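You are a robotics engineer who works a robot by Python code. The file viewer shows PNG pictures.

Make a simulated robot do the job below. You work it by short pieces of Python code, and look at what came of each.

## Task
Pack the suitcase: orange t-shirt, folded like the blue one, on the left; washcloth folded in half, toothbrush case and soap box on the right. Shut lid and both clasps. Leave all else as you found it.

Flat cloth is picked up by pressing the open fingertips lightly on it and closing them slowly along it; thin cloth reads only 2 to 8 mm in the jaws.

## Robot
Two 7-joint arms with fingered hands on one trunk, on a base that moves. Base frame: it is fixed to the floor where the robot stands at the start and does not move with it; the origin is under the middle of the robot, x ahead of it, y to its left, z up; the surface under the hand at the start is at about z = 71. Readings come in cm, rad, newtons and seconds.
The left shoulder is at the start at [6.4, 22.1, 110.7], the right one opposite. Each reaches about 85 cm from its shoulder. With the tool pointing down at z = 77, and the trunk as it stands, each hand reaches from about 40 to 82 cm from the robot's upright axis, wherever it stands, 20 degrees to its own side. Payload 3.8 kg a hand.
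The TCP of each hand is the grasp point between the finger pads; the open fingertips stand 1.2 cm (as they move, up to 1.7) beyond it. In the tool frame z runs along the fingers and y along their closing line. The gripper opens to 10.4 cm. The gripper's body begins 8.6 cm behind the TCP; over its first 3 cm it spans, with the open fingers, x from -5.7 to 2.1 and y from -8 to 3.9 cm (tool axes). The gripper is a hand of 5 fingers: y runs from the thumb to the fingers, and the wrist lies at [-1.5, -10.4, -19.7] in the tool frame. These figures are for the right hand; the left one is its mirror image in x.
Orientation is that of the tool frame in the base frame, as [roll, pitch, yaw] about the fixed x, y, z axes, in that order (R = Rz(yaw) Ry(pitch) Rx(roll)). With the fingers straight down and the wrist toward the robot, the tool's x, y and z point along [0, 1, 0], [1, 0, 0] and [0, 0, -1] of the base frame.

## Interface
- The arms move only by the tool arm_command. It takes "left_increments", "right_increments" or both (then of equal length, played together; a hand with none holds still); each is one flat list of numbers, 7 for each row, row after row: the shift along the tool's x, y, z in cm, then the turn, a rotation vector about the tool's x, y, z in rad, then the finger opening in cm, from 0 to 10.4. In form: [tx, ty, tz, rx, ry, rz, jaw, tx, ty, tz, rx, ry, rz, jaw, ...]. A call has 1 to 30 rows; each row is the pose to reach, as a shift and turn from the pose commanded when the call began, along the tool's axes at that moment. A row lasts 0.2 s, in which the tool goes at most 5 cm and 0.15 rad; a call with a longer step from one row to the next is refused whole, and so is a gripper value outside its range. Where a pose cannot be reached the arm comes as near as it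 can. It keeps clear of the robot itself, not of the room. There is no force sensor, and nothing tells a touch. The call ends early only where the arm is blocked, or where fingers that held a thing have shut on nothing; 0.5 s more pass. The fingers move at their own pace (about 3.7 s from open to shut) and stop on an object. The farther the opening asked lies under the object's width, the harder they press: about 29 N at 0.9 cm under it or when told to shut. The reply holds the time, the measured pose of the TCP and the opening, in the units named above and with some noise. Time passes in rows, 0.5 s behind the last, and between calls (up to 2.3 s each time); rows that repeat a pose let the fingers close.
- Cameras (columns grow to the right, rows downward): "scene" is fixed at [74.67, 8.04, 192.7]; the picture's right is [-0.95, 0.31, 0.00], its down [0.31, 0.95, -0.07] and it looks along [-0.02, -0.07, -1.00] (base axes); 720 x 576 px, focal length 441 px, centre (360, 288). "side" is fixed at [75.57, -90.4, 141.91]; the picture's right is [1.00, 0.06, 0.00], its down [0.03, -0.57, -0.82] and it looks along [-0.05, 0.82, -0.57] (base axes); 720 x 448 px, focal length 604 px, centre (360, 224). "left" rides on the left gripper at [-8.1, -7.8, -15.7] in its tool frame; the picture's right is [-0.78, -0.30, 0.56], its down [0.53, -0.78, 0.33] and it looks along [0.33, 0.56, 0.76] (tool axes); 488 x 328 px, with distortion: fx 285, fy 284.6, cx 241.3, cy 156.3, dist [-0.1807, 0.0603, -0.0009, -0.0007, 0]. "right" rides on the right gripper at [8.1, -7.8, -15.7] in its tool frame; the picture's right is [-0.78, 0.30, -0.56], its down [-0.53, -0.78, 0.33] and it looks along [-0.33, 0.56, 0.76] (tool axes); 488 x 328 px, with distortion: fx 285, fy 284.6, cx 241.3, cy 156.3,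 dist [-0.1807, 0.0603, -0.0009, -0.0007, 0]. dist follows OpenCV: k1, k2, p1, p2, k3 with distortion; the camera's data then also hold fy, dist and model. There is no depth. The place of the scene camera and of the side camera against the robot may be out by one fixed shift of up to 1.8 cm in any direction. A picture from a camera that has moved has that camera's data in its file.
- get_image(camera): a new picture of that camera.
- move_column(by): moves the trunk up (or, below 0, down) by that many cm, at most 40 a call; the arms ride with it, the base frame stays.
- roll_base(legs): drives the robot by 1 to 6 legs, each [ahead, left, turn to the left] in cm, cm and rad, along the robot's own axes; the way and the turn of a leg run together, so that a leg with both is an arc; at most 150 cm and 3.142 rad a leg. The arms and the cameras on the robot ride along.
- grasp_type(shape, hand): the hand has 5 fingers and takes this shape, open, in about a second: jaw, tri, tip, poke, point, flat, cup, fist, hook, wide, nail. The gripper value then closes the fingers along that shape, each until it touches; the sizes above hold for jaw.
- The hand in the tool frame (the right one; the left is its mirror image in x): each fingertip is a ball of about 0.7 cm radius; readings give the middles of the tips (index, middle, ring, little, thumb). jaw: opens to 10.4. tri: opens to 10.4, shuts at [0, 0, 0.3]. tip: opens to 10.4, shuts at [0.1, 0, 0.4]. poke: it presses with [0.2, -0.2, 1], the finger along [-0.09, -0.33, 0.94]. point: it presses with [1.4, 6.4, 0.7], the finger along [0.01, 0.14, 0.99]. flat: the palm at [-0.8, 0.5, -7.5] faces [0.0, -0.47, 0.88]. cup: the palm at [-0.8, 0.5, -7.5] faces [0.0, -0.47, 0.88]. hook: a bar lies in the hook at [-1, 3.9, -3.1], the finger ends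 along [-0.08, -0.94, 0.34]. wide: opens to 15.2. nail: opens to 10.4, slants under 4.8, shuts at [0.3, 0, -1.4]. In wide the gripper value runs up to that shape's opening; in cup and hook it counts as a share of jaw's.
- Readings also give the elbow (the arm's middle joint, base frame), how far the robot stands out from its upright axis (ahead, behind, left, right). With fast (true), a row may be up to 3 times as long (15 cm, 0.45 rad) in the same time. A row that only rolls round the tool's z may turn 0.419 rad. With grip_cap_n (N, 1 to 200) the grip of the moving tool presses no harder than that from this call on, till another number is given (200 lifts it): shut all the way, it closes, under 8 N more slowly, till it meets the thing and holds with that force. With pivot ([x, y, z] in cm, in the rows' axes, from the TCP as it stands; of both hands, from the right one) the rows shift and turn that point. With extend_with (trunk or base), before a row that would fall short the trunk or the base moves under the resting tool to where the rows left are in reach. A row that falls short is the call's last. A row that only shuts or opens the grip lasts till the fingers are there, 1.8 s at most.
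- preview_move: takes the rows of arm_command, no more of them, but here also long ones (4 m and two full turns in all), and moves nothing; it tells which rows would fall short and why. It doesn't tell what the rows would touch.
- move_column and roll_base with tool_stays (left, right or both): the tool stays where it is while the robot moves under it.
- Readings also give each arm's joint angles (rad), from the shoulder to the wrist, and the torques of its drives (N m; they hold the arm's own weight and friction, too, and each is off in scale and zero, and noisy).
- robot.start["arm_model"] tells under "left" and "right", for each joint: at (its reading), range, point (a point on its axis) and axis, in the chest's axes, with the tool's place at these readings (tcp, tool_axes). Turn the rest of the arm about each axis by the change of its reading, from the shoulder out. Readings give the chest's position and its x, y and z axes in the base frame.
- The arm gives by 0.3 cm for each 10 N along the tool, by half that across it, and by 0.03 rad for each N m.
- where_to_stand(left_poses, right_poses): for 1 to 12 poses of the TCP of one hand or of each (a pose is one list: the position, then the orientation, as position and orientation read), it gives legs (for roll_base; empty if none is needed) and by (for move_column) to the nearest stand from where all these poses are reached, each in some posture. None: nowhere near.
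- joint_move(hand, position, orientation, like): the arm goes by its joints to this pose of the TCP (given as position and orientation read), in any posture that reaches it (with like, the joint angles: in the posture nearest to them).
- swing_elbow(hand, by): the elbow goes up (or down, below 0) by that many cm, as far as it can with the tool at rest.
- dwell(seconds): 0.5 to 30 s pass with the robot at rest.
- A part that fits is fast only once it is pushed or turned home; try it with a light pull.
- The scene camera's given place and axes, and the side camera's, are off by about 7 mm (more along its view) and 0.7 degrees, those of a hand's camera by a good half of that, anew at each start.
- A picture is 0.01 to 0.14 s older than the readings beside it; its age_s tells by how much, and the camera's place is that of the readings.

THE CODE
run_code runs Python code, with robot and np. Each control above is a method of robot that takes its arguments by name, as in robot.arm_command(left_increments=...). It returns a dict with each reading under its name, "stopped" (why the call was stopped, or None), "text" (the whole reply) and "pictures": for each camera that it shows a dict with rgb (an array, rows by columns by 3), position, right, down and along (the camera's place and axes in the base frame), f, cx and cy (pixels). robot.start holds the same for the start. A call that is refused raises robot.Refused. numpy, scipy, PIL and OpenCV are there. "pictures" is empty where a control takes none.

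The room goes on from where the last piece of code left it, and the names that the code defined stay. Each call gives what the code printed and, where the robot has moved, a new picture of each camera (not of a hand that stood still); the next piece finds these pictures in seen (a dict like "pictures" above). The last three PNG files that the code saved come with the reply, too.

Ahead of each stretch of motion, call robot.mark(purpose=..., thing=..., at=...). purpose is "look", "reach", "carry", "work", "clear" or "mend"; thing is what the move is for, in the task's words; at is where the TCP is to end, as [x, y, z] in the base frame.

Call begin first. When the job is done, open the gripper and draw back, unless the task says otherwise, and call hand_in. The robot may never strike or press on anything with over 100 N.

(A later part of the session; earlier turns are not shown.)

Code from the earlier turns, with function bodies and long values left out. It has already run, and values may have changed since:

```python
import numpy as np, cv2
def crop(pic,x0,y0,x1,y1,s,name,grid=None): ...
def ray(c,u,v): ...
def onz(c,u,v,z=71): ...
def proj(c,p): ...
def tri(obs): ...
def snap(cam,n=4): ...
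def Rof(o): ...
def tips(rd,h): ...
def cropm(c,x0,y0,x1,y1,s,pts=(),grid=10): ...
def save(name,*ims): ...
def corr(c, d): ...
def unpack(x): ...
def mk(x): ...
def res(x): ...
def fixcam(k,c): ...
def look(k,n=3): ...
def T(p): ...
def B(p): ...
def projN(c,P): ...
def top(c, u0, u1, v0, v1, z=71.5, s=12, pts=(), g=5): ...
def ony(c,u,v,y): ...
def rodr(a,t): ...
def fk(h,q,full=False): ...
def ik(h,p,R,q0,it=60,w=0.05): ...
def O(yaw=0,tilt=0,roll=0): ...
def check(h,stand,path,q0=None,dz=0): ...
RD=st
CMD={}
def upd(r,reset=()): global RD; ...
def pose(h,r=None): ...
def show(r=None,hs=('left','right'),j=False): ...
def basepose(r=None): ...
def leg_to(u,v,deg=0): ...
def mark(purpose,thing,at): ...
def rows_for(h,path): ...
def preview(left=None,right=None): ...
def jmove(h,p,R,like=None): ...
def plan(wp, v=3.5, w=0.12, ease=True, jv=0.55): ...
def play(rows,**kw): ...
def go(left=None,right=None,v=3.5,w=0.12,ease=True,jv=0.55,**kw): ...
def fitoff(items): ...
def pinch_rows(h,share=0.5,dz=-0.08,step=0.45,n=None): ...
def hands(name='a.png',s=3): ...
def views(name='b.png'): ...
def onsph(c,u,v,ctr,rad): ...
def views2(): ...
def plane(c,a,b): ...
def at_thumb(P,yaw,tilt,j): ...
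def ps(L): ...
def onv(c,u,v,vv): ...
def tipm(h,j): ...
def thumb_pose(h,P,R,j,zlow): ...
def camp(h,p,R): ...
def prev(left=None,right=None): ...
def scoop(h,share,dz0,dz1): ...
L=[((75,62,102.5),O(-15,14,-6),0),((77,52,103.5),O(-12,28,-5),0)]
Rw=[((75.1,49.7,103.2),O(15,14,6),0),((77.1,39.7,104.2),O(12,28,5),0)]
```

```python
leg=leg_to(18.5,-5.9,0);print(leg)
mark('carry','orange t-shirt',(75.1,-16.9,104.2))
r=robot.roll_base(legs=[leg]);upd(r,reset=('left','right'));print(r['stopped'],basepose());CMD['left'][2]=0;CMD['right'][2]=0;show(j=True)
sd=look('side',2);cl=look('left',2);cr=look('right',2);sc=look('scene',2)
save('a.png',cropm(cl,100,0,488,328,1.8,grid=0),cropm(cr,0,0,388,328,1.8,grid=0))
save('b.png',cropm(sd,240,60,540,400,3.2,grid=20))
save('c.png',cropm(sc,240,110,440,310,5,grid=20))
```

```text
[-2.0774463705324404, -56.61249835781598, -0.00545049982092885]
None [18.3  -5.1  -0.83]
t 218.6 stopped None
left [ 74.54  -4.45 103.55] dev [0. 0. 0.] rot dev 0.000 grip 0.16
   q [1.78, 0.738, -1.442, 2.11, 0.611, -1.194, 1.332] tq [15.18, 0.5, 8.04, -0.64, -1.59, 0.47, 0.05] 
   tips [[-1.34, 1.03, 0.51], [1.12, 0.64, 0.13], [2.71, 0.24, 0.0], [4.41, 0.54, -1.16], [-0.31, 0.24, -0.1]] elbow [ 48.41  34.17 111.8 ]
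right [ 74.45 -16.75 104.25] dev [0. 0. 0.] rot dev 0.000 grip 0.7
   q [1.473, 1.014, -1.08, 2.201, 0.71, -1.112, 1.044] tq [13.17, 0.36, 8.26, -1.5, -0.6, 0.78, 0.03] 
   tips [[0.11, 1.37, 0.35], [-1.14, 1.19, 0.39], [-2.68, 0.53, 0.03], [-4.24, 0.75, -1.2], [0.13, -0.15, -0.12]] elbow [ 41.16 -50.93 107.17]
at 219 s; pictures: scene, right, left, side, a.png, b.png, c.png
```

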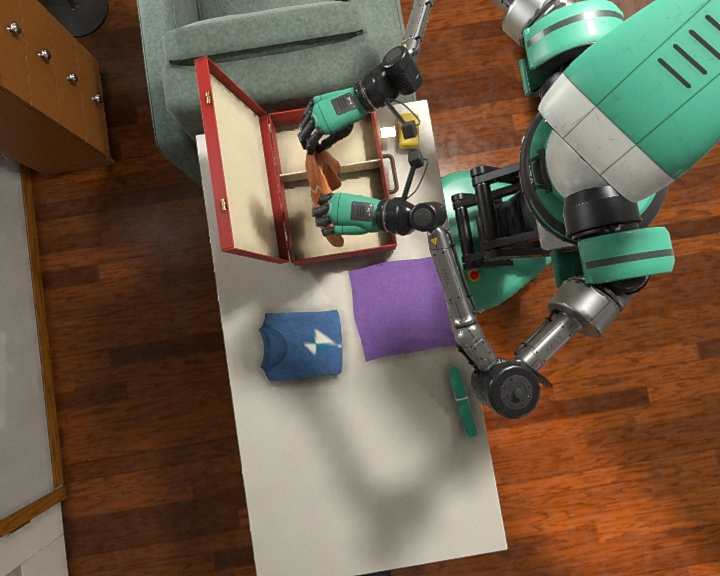

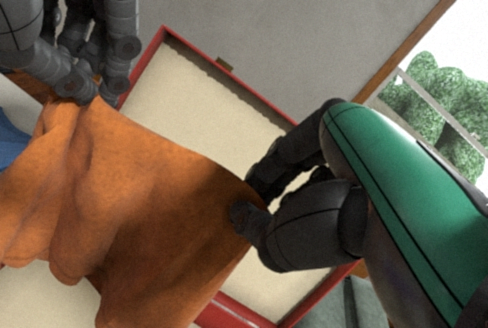

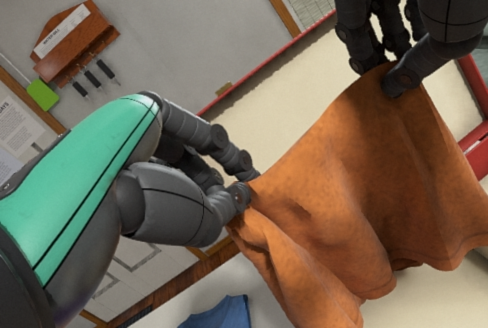

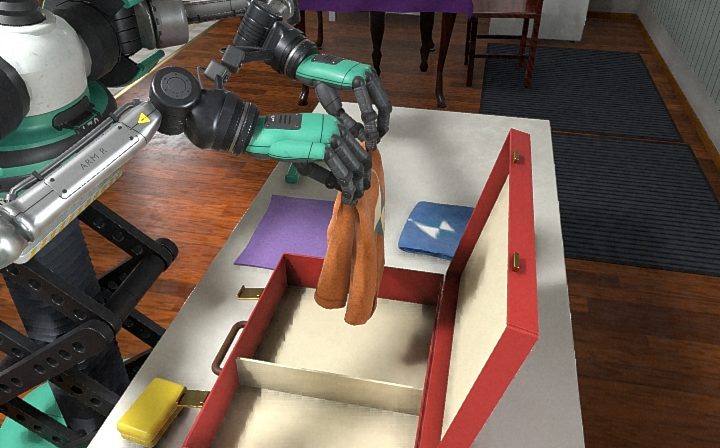

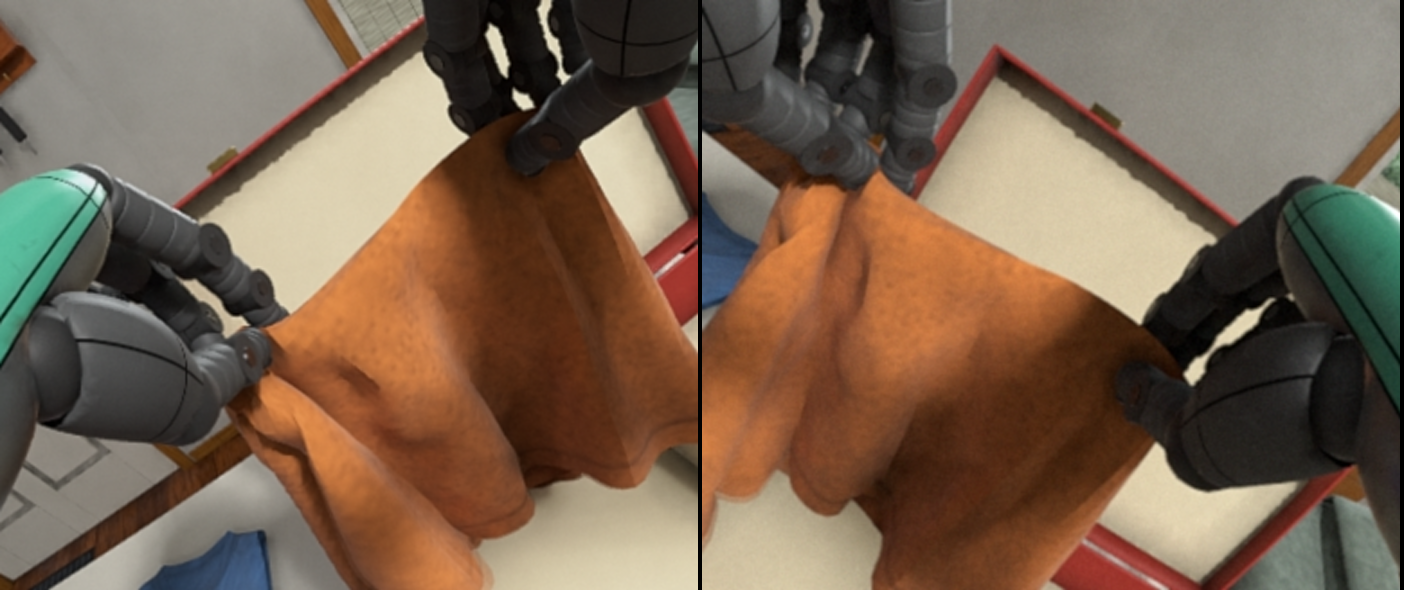

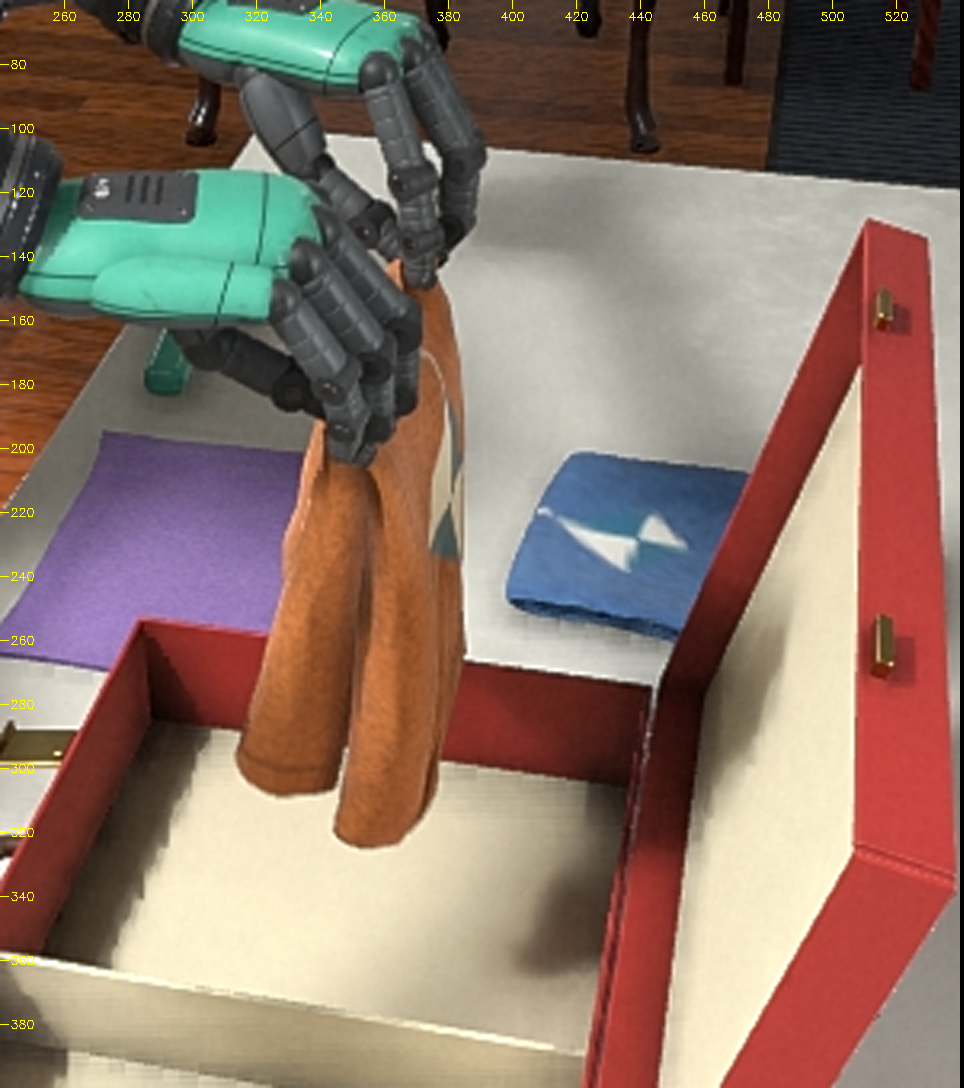

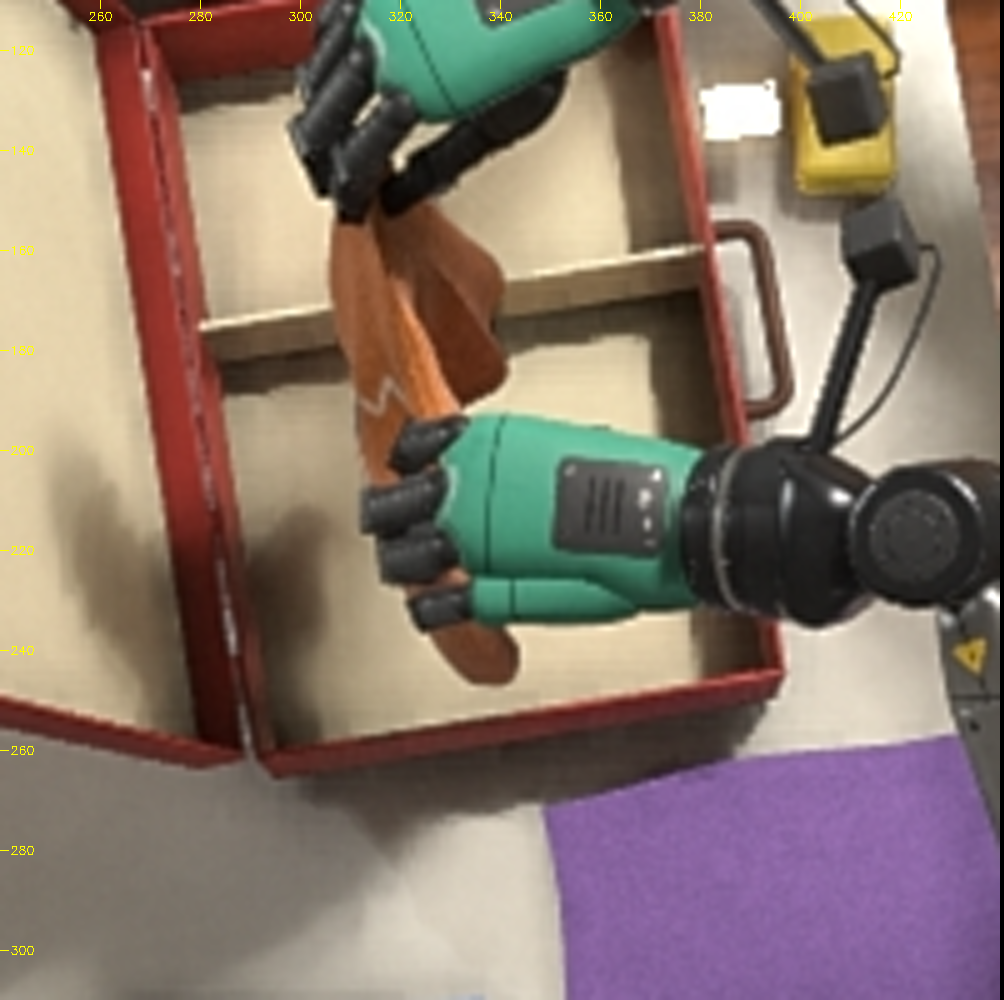

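```python
def ray_v(c,x,y,v):
    a=T(onz(c,x,y,70));b=T(onz(c,x,y,100));t=(v-a[1])/(b[1]-a[1]);return a+t*(b-a)
p,e=tri([(sd,316,298),(sc,340,165)]);print('hem right cone',T(p),e)
for v in (-17,-19,-21): print(v,'collar bottom',ray_v(sd,355,324,v),'hem bottom',ray_v(sd,328,308,v))
for z in (83,86):print(z,'left end',T(onz(sc,338,246,z)),'mid cone',T(onz(sc,341,184,z)),'right cone',T(onz(sc,340,165,z)),'far',T(onz(sc,306,165,z)))
tl=tips(RD,'left');tr=tips(RD,'right')
save('a.png',cropm(sd,320,110,400,220,8,pts=list(tl)+list(tr),grid=10),cropm(sc,290,120,370,230,8,pts=list(tl)+list(tr),grid=10))
box=[B(p) for p in [(59.3,0.5,78),(86.5,0.5,78),(59.3,-22,77.3),(86.5,-22,77.3),(59.3,0.5,71.8),(86.5,0.5,71.8),(93.7,0.8,105.5),(93.7,-39.3,105.5)]]
save('b.png',cropm(cl,0,0,488,328,2.2,pts=box,grid=0));save('c.png',cropm(cr,0,0,488,328,2.2,pts=box,grid=0))
```

```text
hem right cone [ 70.56 -18.91  87.45] [0.19, 0.19]
-17 collar bottom [ 75.73 -17.    81.91] hem bottom [ 71.85 -17.    84.18]
-19 collar bottom [ 76.17 -19.    83.88] hem bottom [ 72.42 -19.    86.07]
-21 collar bottom [ 76.62 -21.    85.86] hem bottom [ 72.99 -21.    87.97]
83 left end [74.01 -0.35 83.  ] mid cone [ 70.83 -15.75  83.  ] right cone [ 70.32 -20.62  83.  ] far [ 78.77 -21.98  83.  ]
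86 left end [73.94  0.21 86.  ] mid cone [ 70.86 -14.77  86.  ] right cone [ 70.36 -19.5   86.  ] far [ 78.57 -20.83  86.  ]
at 219 s; pictures: a.png, b.png, c.png
```

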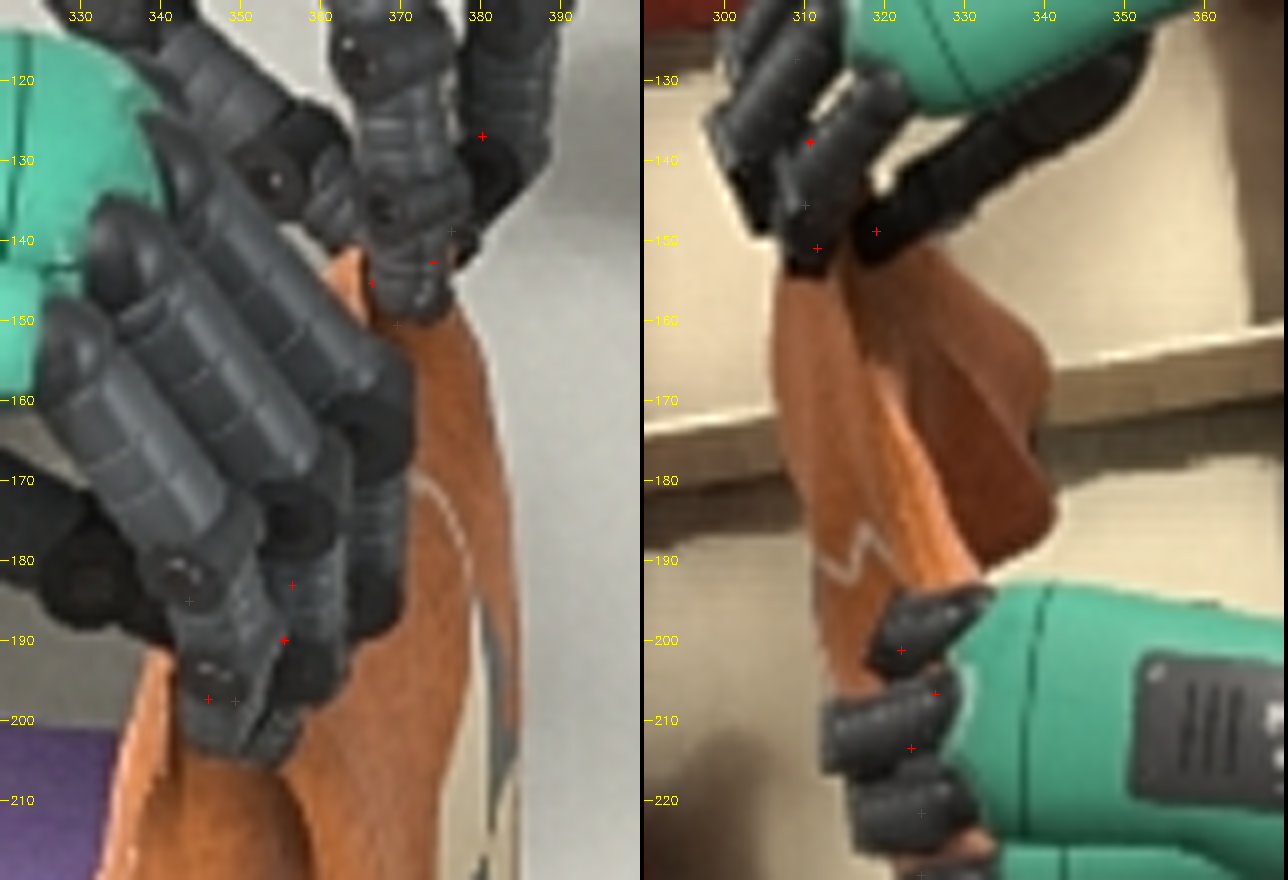

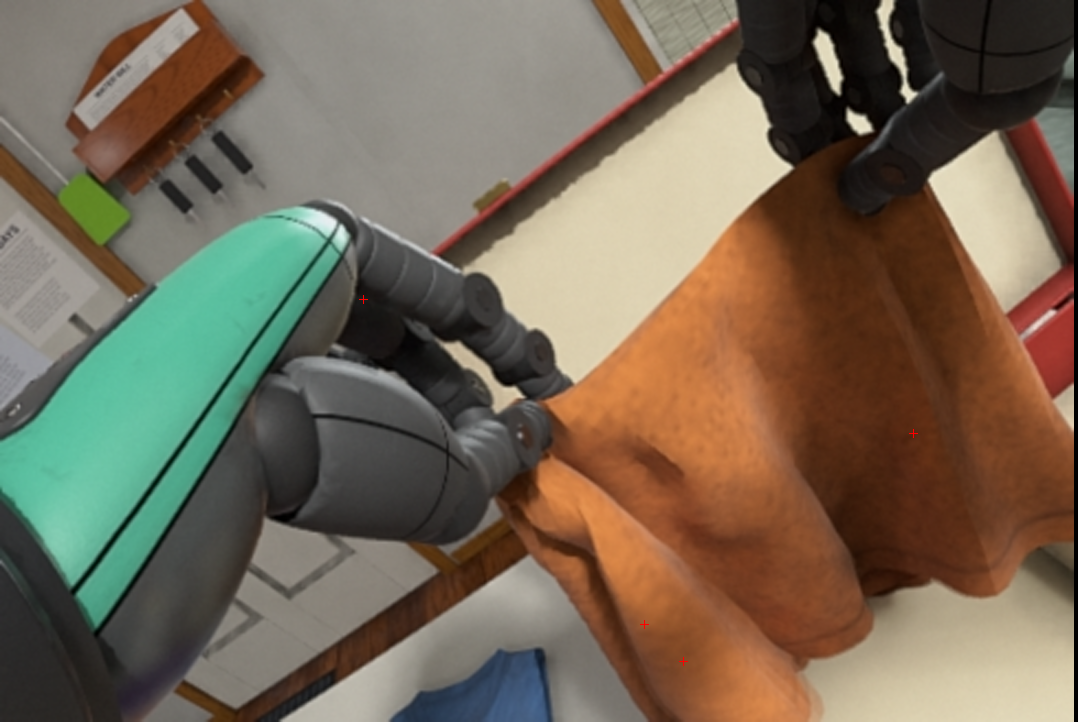

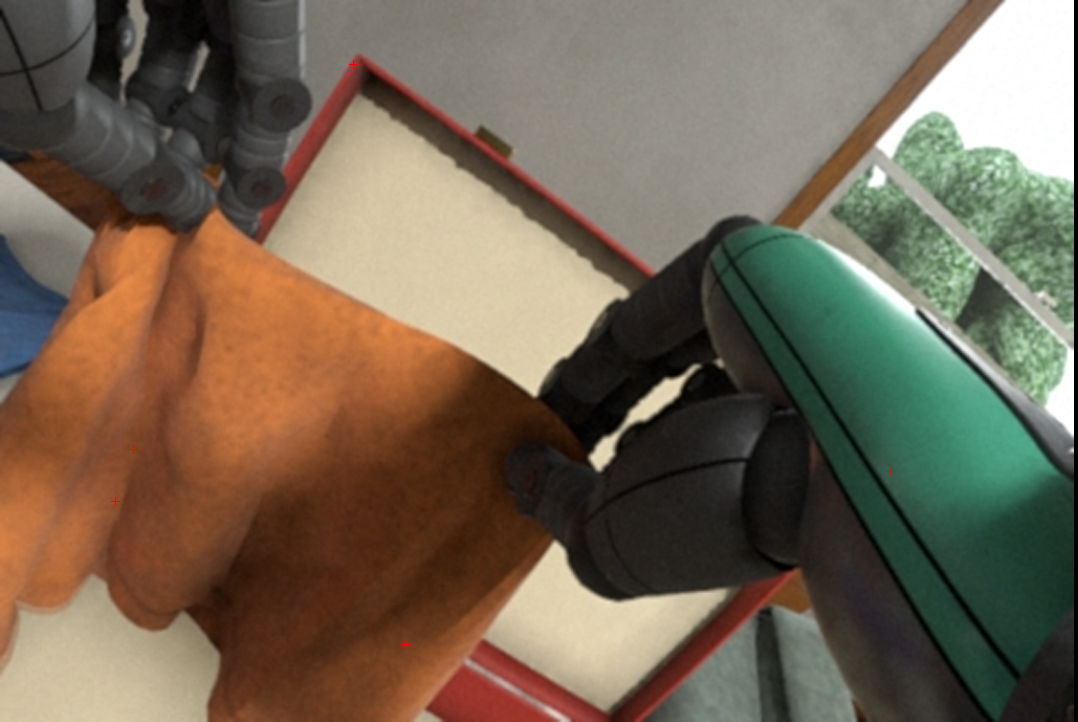

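```python
def pair(u,z,tilt,yaw=12,roll=5,vc=-11.05,half=6.15,j=0):
    return ((u,vc+half,z),O(-yaw,tilt,-roll),j),((u,vc-half,z+0.7),O(yaw,tilt,roll),j)
path=[pair(81,101,28),pair(82,96.5,28),pair(83.3,92.3,28),pair(82,90.2,28),pair(80,88.4,27),pair(76,86.2,25,14)]
L=[p[0] for p in path];Rw=[p[1] for p in path]
if prev(L,Rw):
    mark('carry','orange t-shirt',Rw[-1][0])
    r=go(L,Rw,v=[1.6,1.3,1.2,1.0,1.0,1.0]);show()
    def vcase():
        sd=look('side',2);cl=look('left',2);cr=look('right',2);sc=look('scene',2)
        save('a.png',cropm(cl,100,0,488,328,1.8,grid=0),cropm(cr,0,0,388,328,1.8,grid=0))
        save('b.png',cropm(sd,220,160,500,420,3.8,grid=0))
        save('c.png',top(sc,50,95,-42,8,z=73,s=19))
        return sc,sd,cl,cr
    sc,sd,cl,cr=vcase()
```

```text
every row is in reach
t 225.2 stopped None
left [75.99 -4.98 86.19] dev [-0.01 -0.08 -0.01] rot dev 0.005 grip 0.16
right [ 75.95 -17.26  86.91] dev [-0.05 -0.06  0.01] rot dev 0.004 grip 0.7
at 226 s; pictures: scene, right, left, side, a.png, b.png, c.png
```

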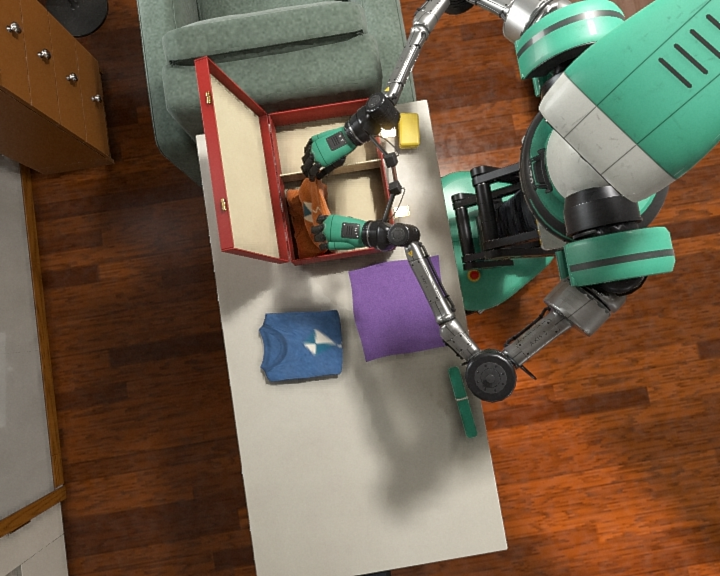

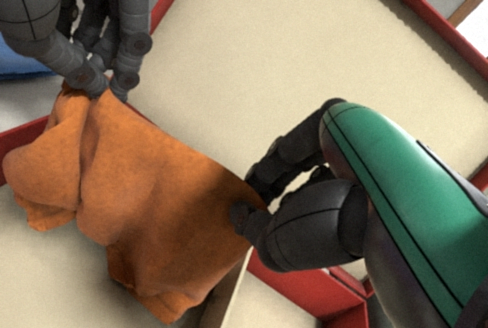

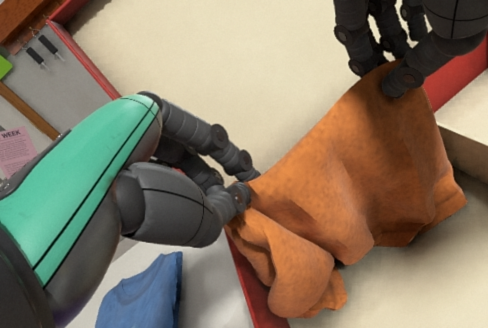

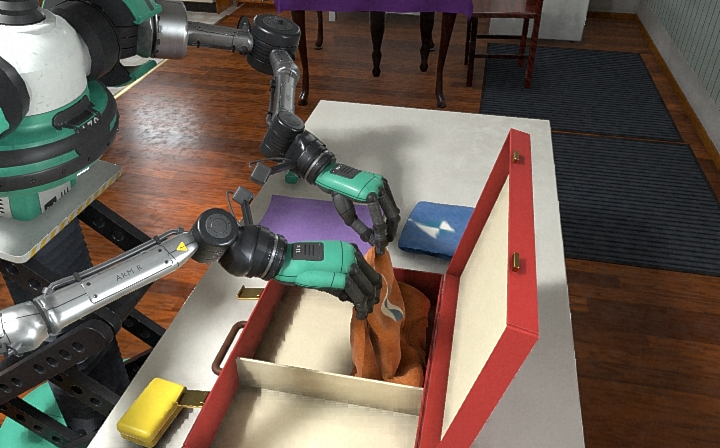

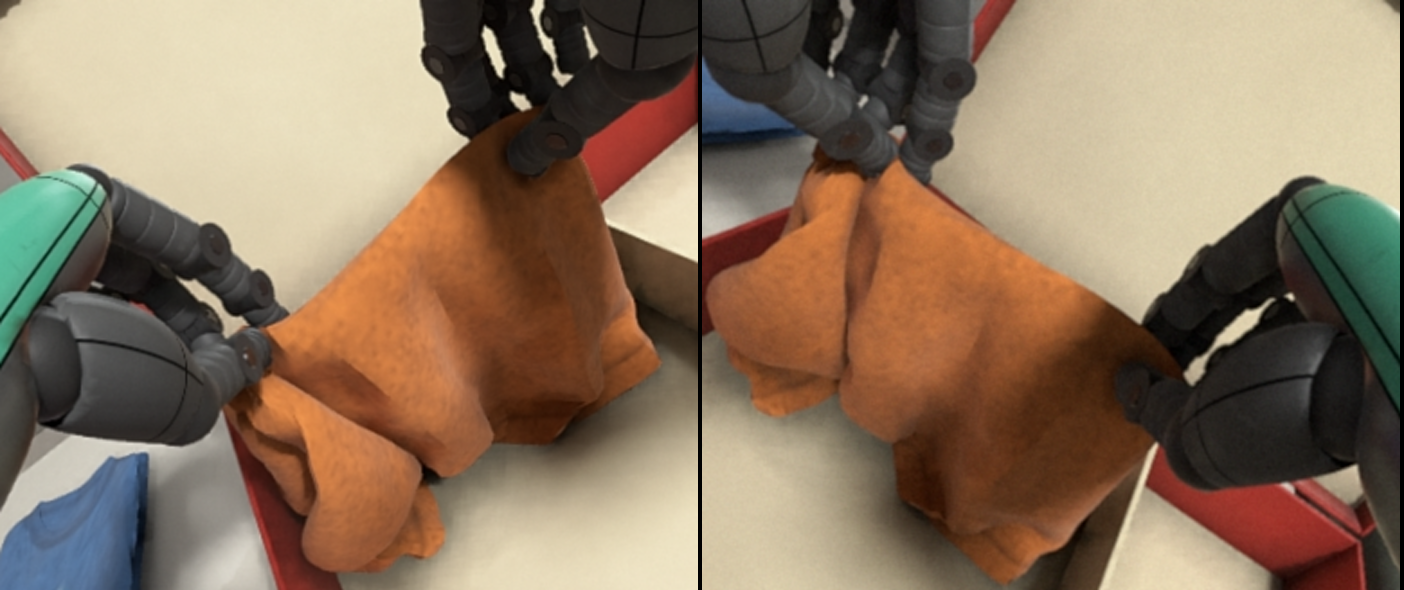

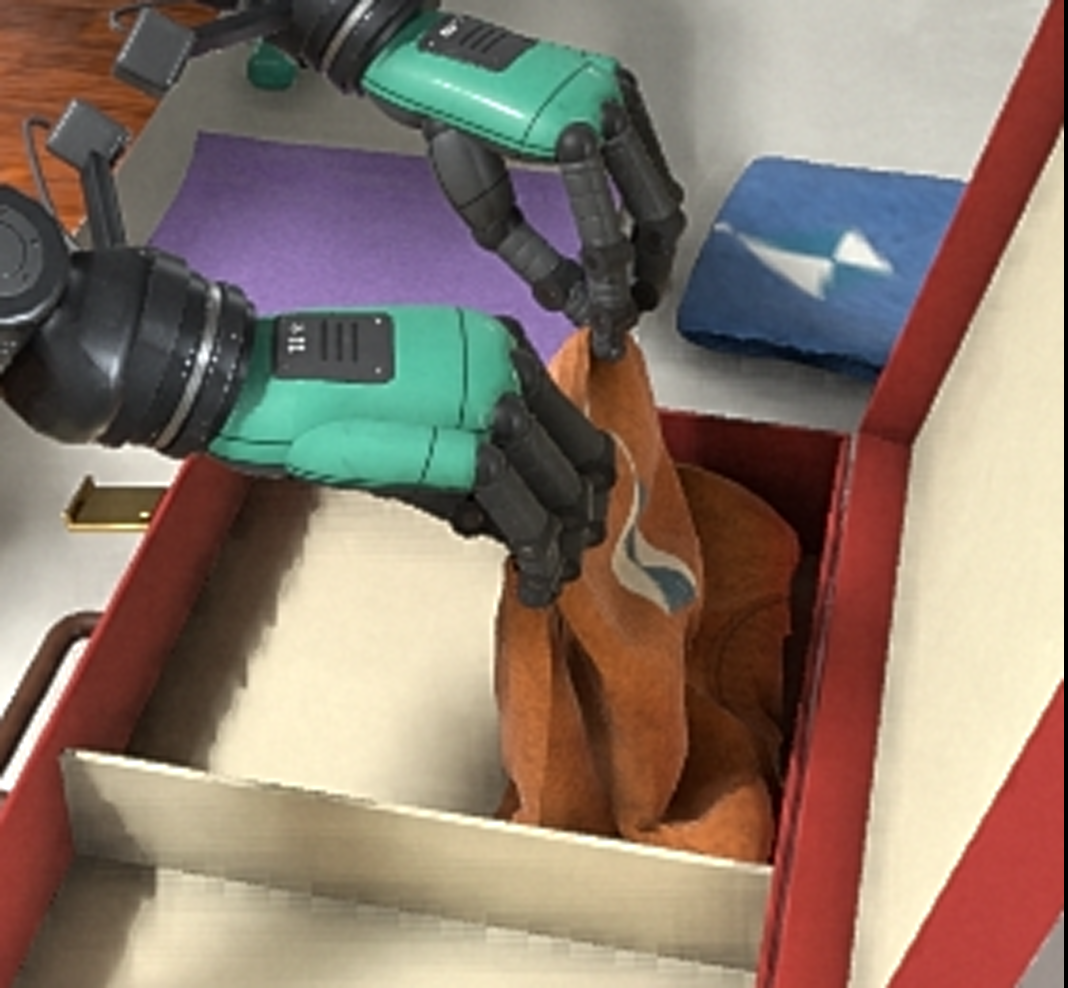

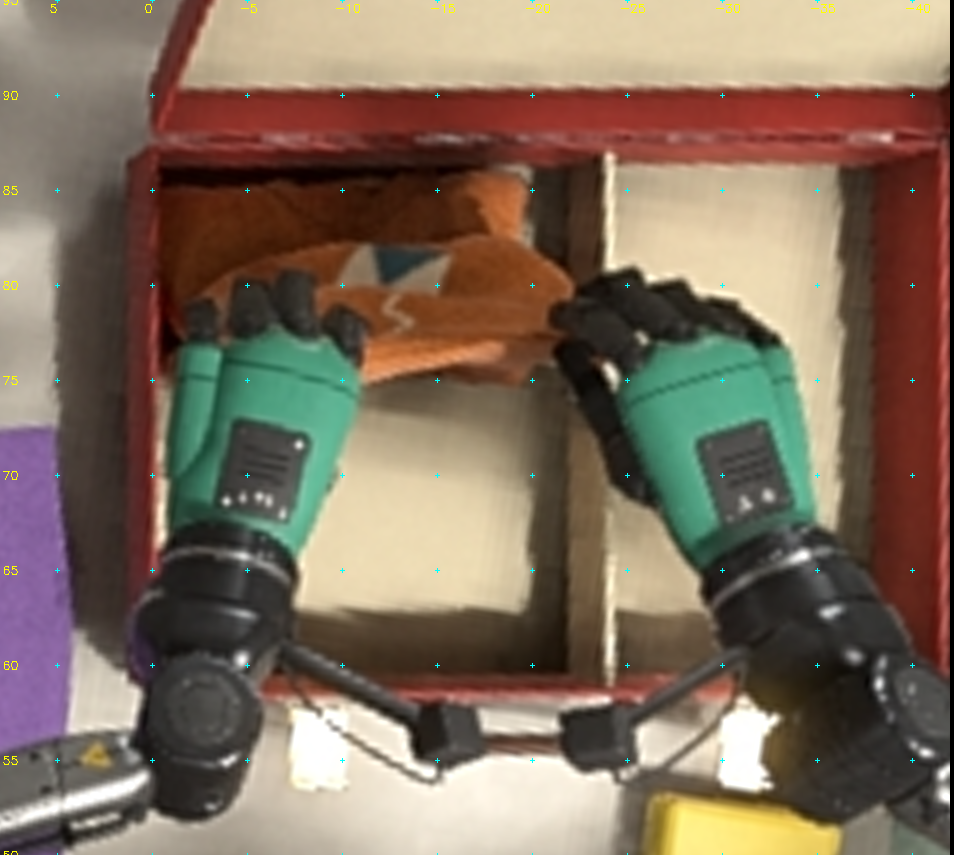

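```python
path=[pair(77.5,90.2,30,16,5),pair(82,90.8,34,20,4),pair(85,90,36,22,4),pair(85,87.6,36,22,4)]
L=[p[0] for p in path];Rw=[p[1] for p in path]
print(robot.start['arm_model']['left']['range'])
if prev(L,Rw):
    mark('mend','orange t-shirt',Rw[-1][0])
    r=go(L,Rw,v=[1.3,1.5,1.2,0.9]);show(j=True)
    sc,sd,cl,cr=vcase()
```

```text
[[-1.15192, 2.96706], [-0.40143, 2.56563], [-2.56563, 2.56563], [0.03491, 2.51327], [-2.86234, 2.86234], [-2.00713, 2.00713], [-3.00197, 3.00197]]
every row is in reach
t 229.2 stopped None
left [84.98 -4.97 87.58] dev [-0.02 -0.07 -0.02] rot dev 0.002 grip 0.16
   q [1.429, 0.637, -1.548, 1.651, 0.024, -0.604, 1.463] tq [18.23, 0.58, 8.03, 1.54, -1.14, 0.19, 0.07] 
   tips [[-1.34, 1.03, 0.51], [1.12, 0.64, 0.13], [2.71, 0.24, 0.0], [4.41, 0.54, -1.16], [-0.31, 0.24, -0.1]] elbow [ 48.8   31.71 102.89]
right [ 84.95 -17.26  88.36] dev [-0.05 -0.06  0.06] rot dev 0.005 grip 0.7
   q [1.157, 0.867, -1.176, 1.712, 0.337, -0.414, 0.967] tq [14.42, 2.23, 9.0, 1.35, -0.12, 0.91, 0.05] 
   tips [[0.11, 1.37, 0.35], [-1.14, 1.19, 0.39], [-2.68, 0.53, 0.03], [-4.24, 0.75, -1.2], [0.13, -0.15, -0.12]] elbow [ 41.9  -47.99 100.1 ]
at 229 s; pictures: scene, right, left, side, a.png, b.png, c.png
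```

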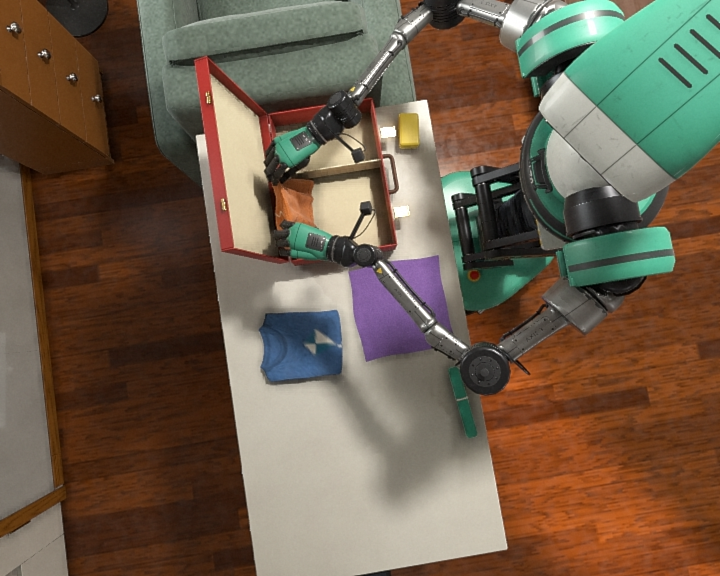

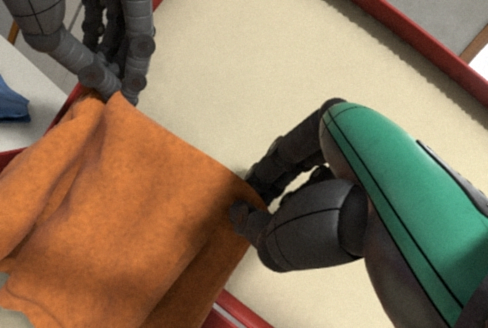

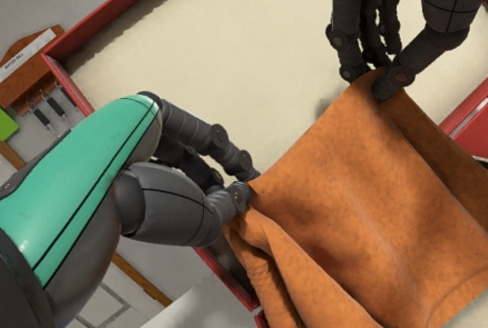

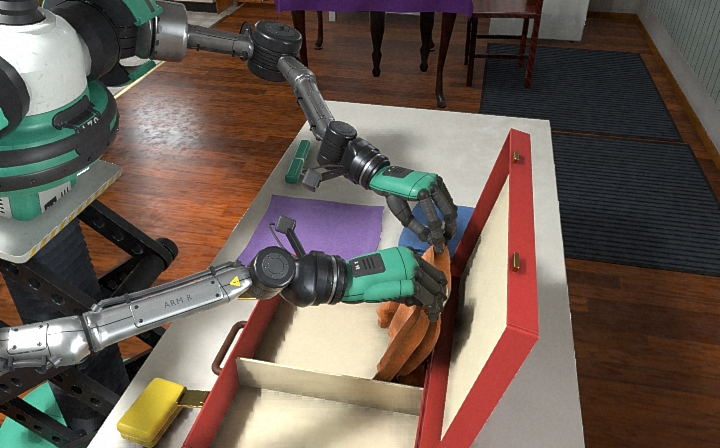

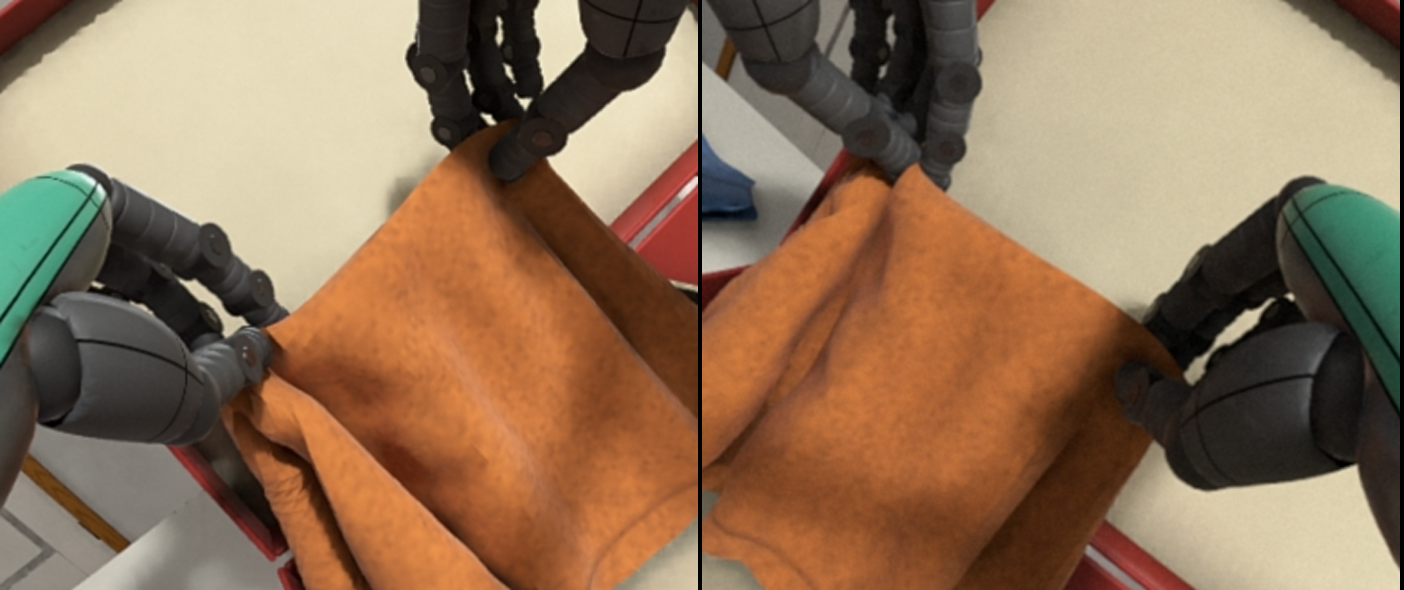

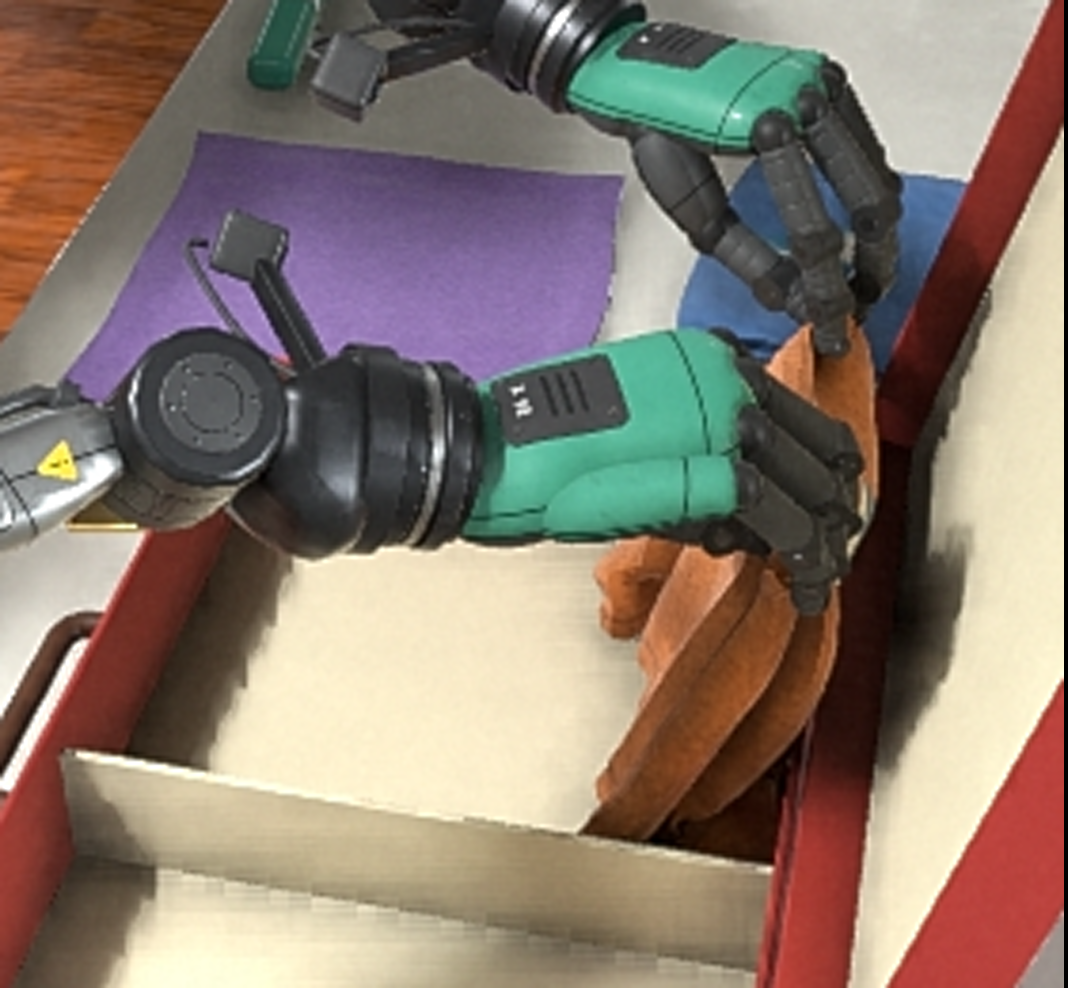

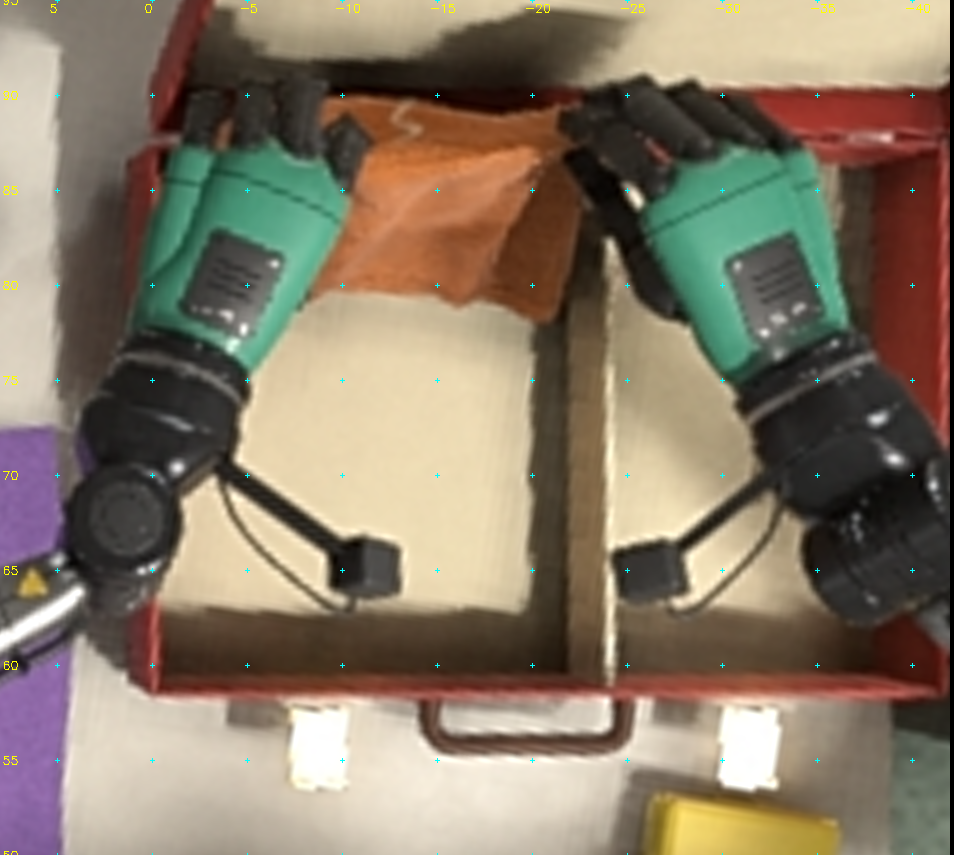

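```python
path=[pair(82,88.4,34,21,4),pair(78.5,88.6,32,20,4),pair(75,87.8,28,20,4),pair(71,85.6,24,20,4)]
L=[p[0] for p in path];Rw=[p[1] for p in path]
if prev(L,Rw):
    mark('carry','orange t-shirt',Rw[-1][0])
    r=go(L,Rw,v=1.2);show()
    sc,sd,cl,cr=vcase()
```

```text
every row is in reach
t 232.4 stopped None
left [71.   -4.96 85.55] dev [ 0.   -0.06 -0.05] rot dev 0.002 grip 0.16
right [ 70.9  -17.26  86.41] dev [-0.1  -0.06  0.11] rot dev 0.006 grip 0.66
at 233 s; pictures: scene, right, left, side, a.png, b.png, c.png
```

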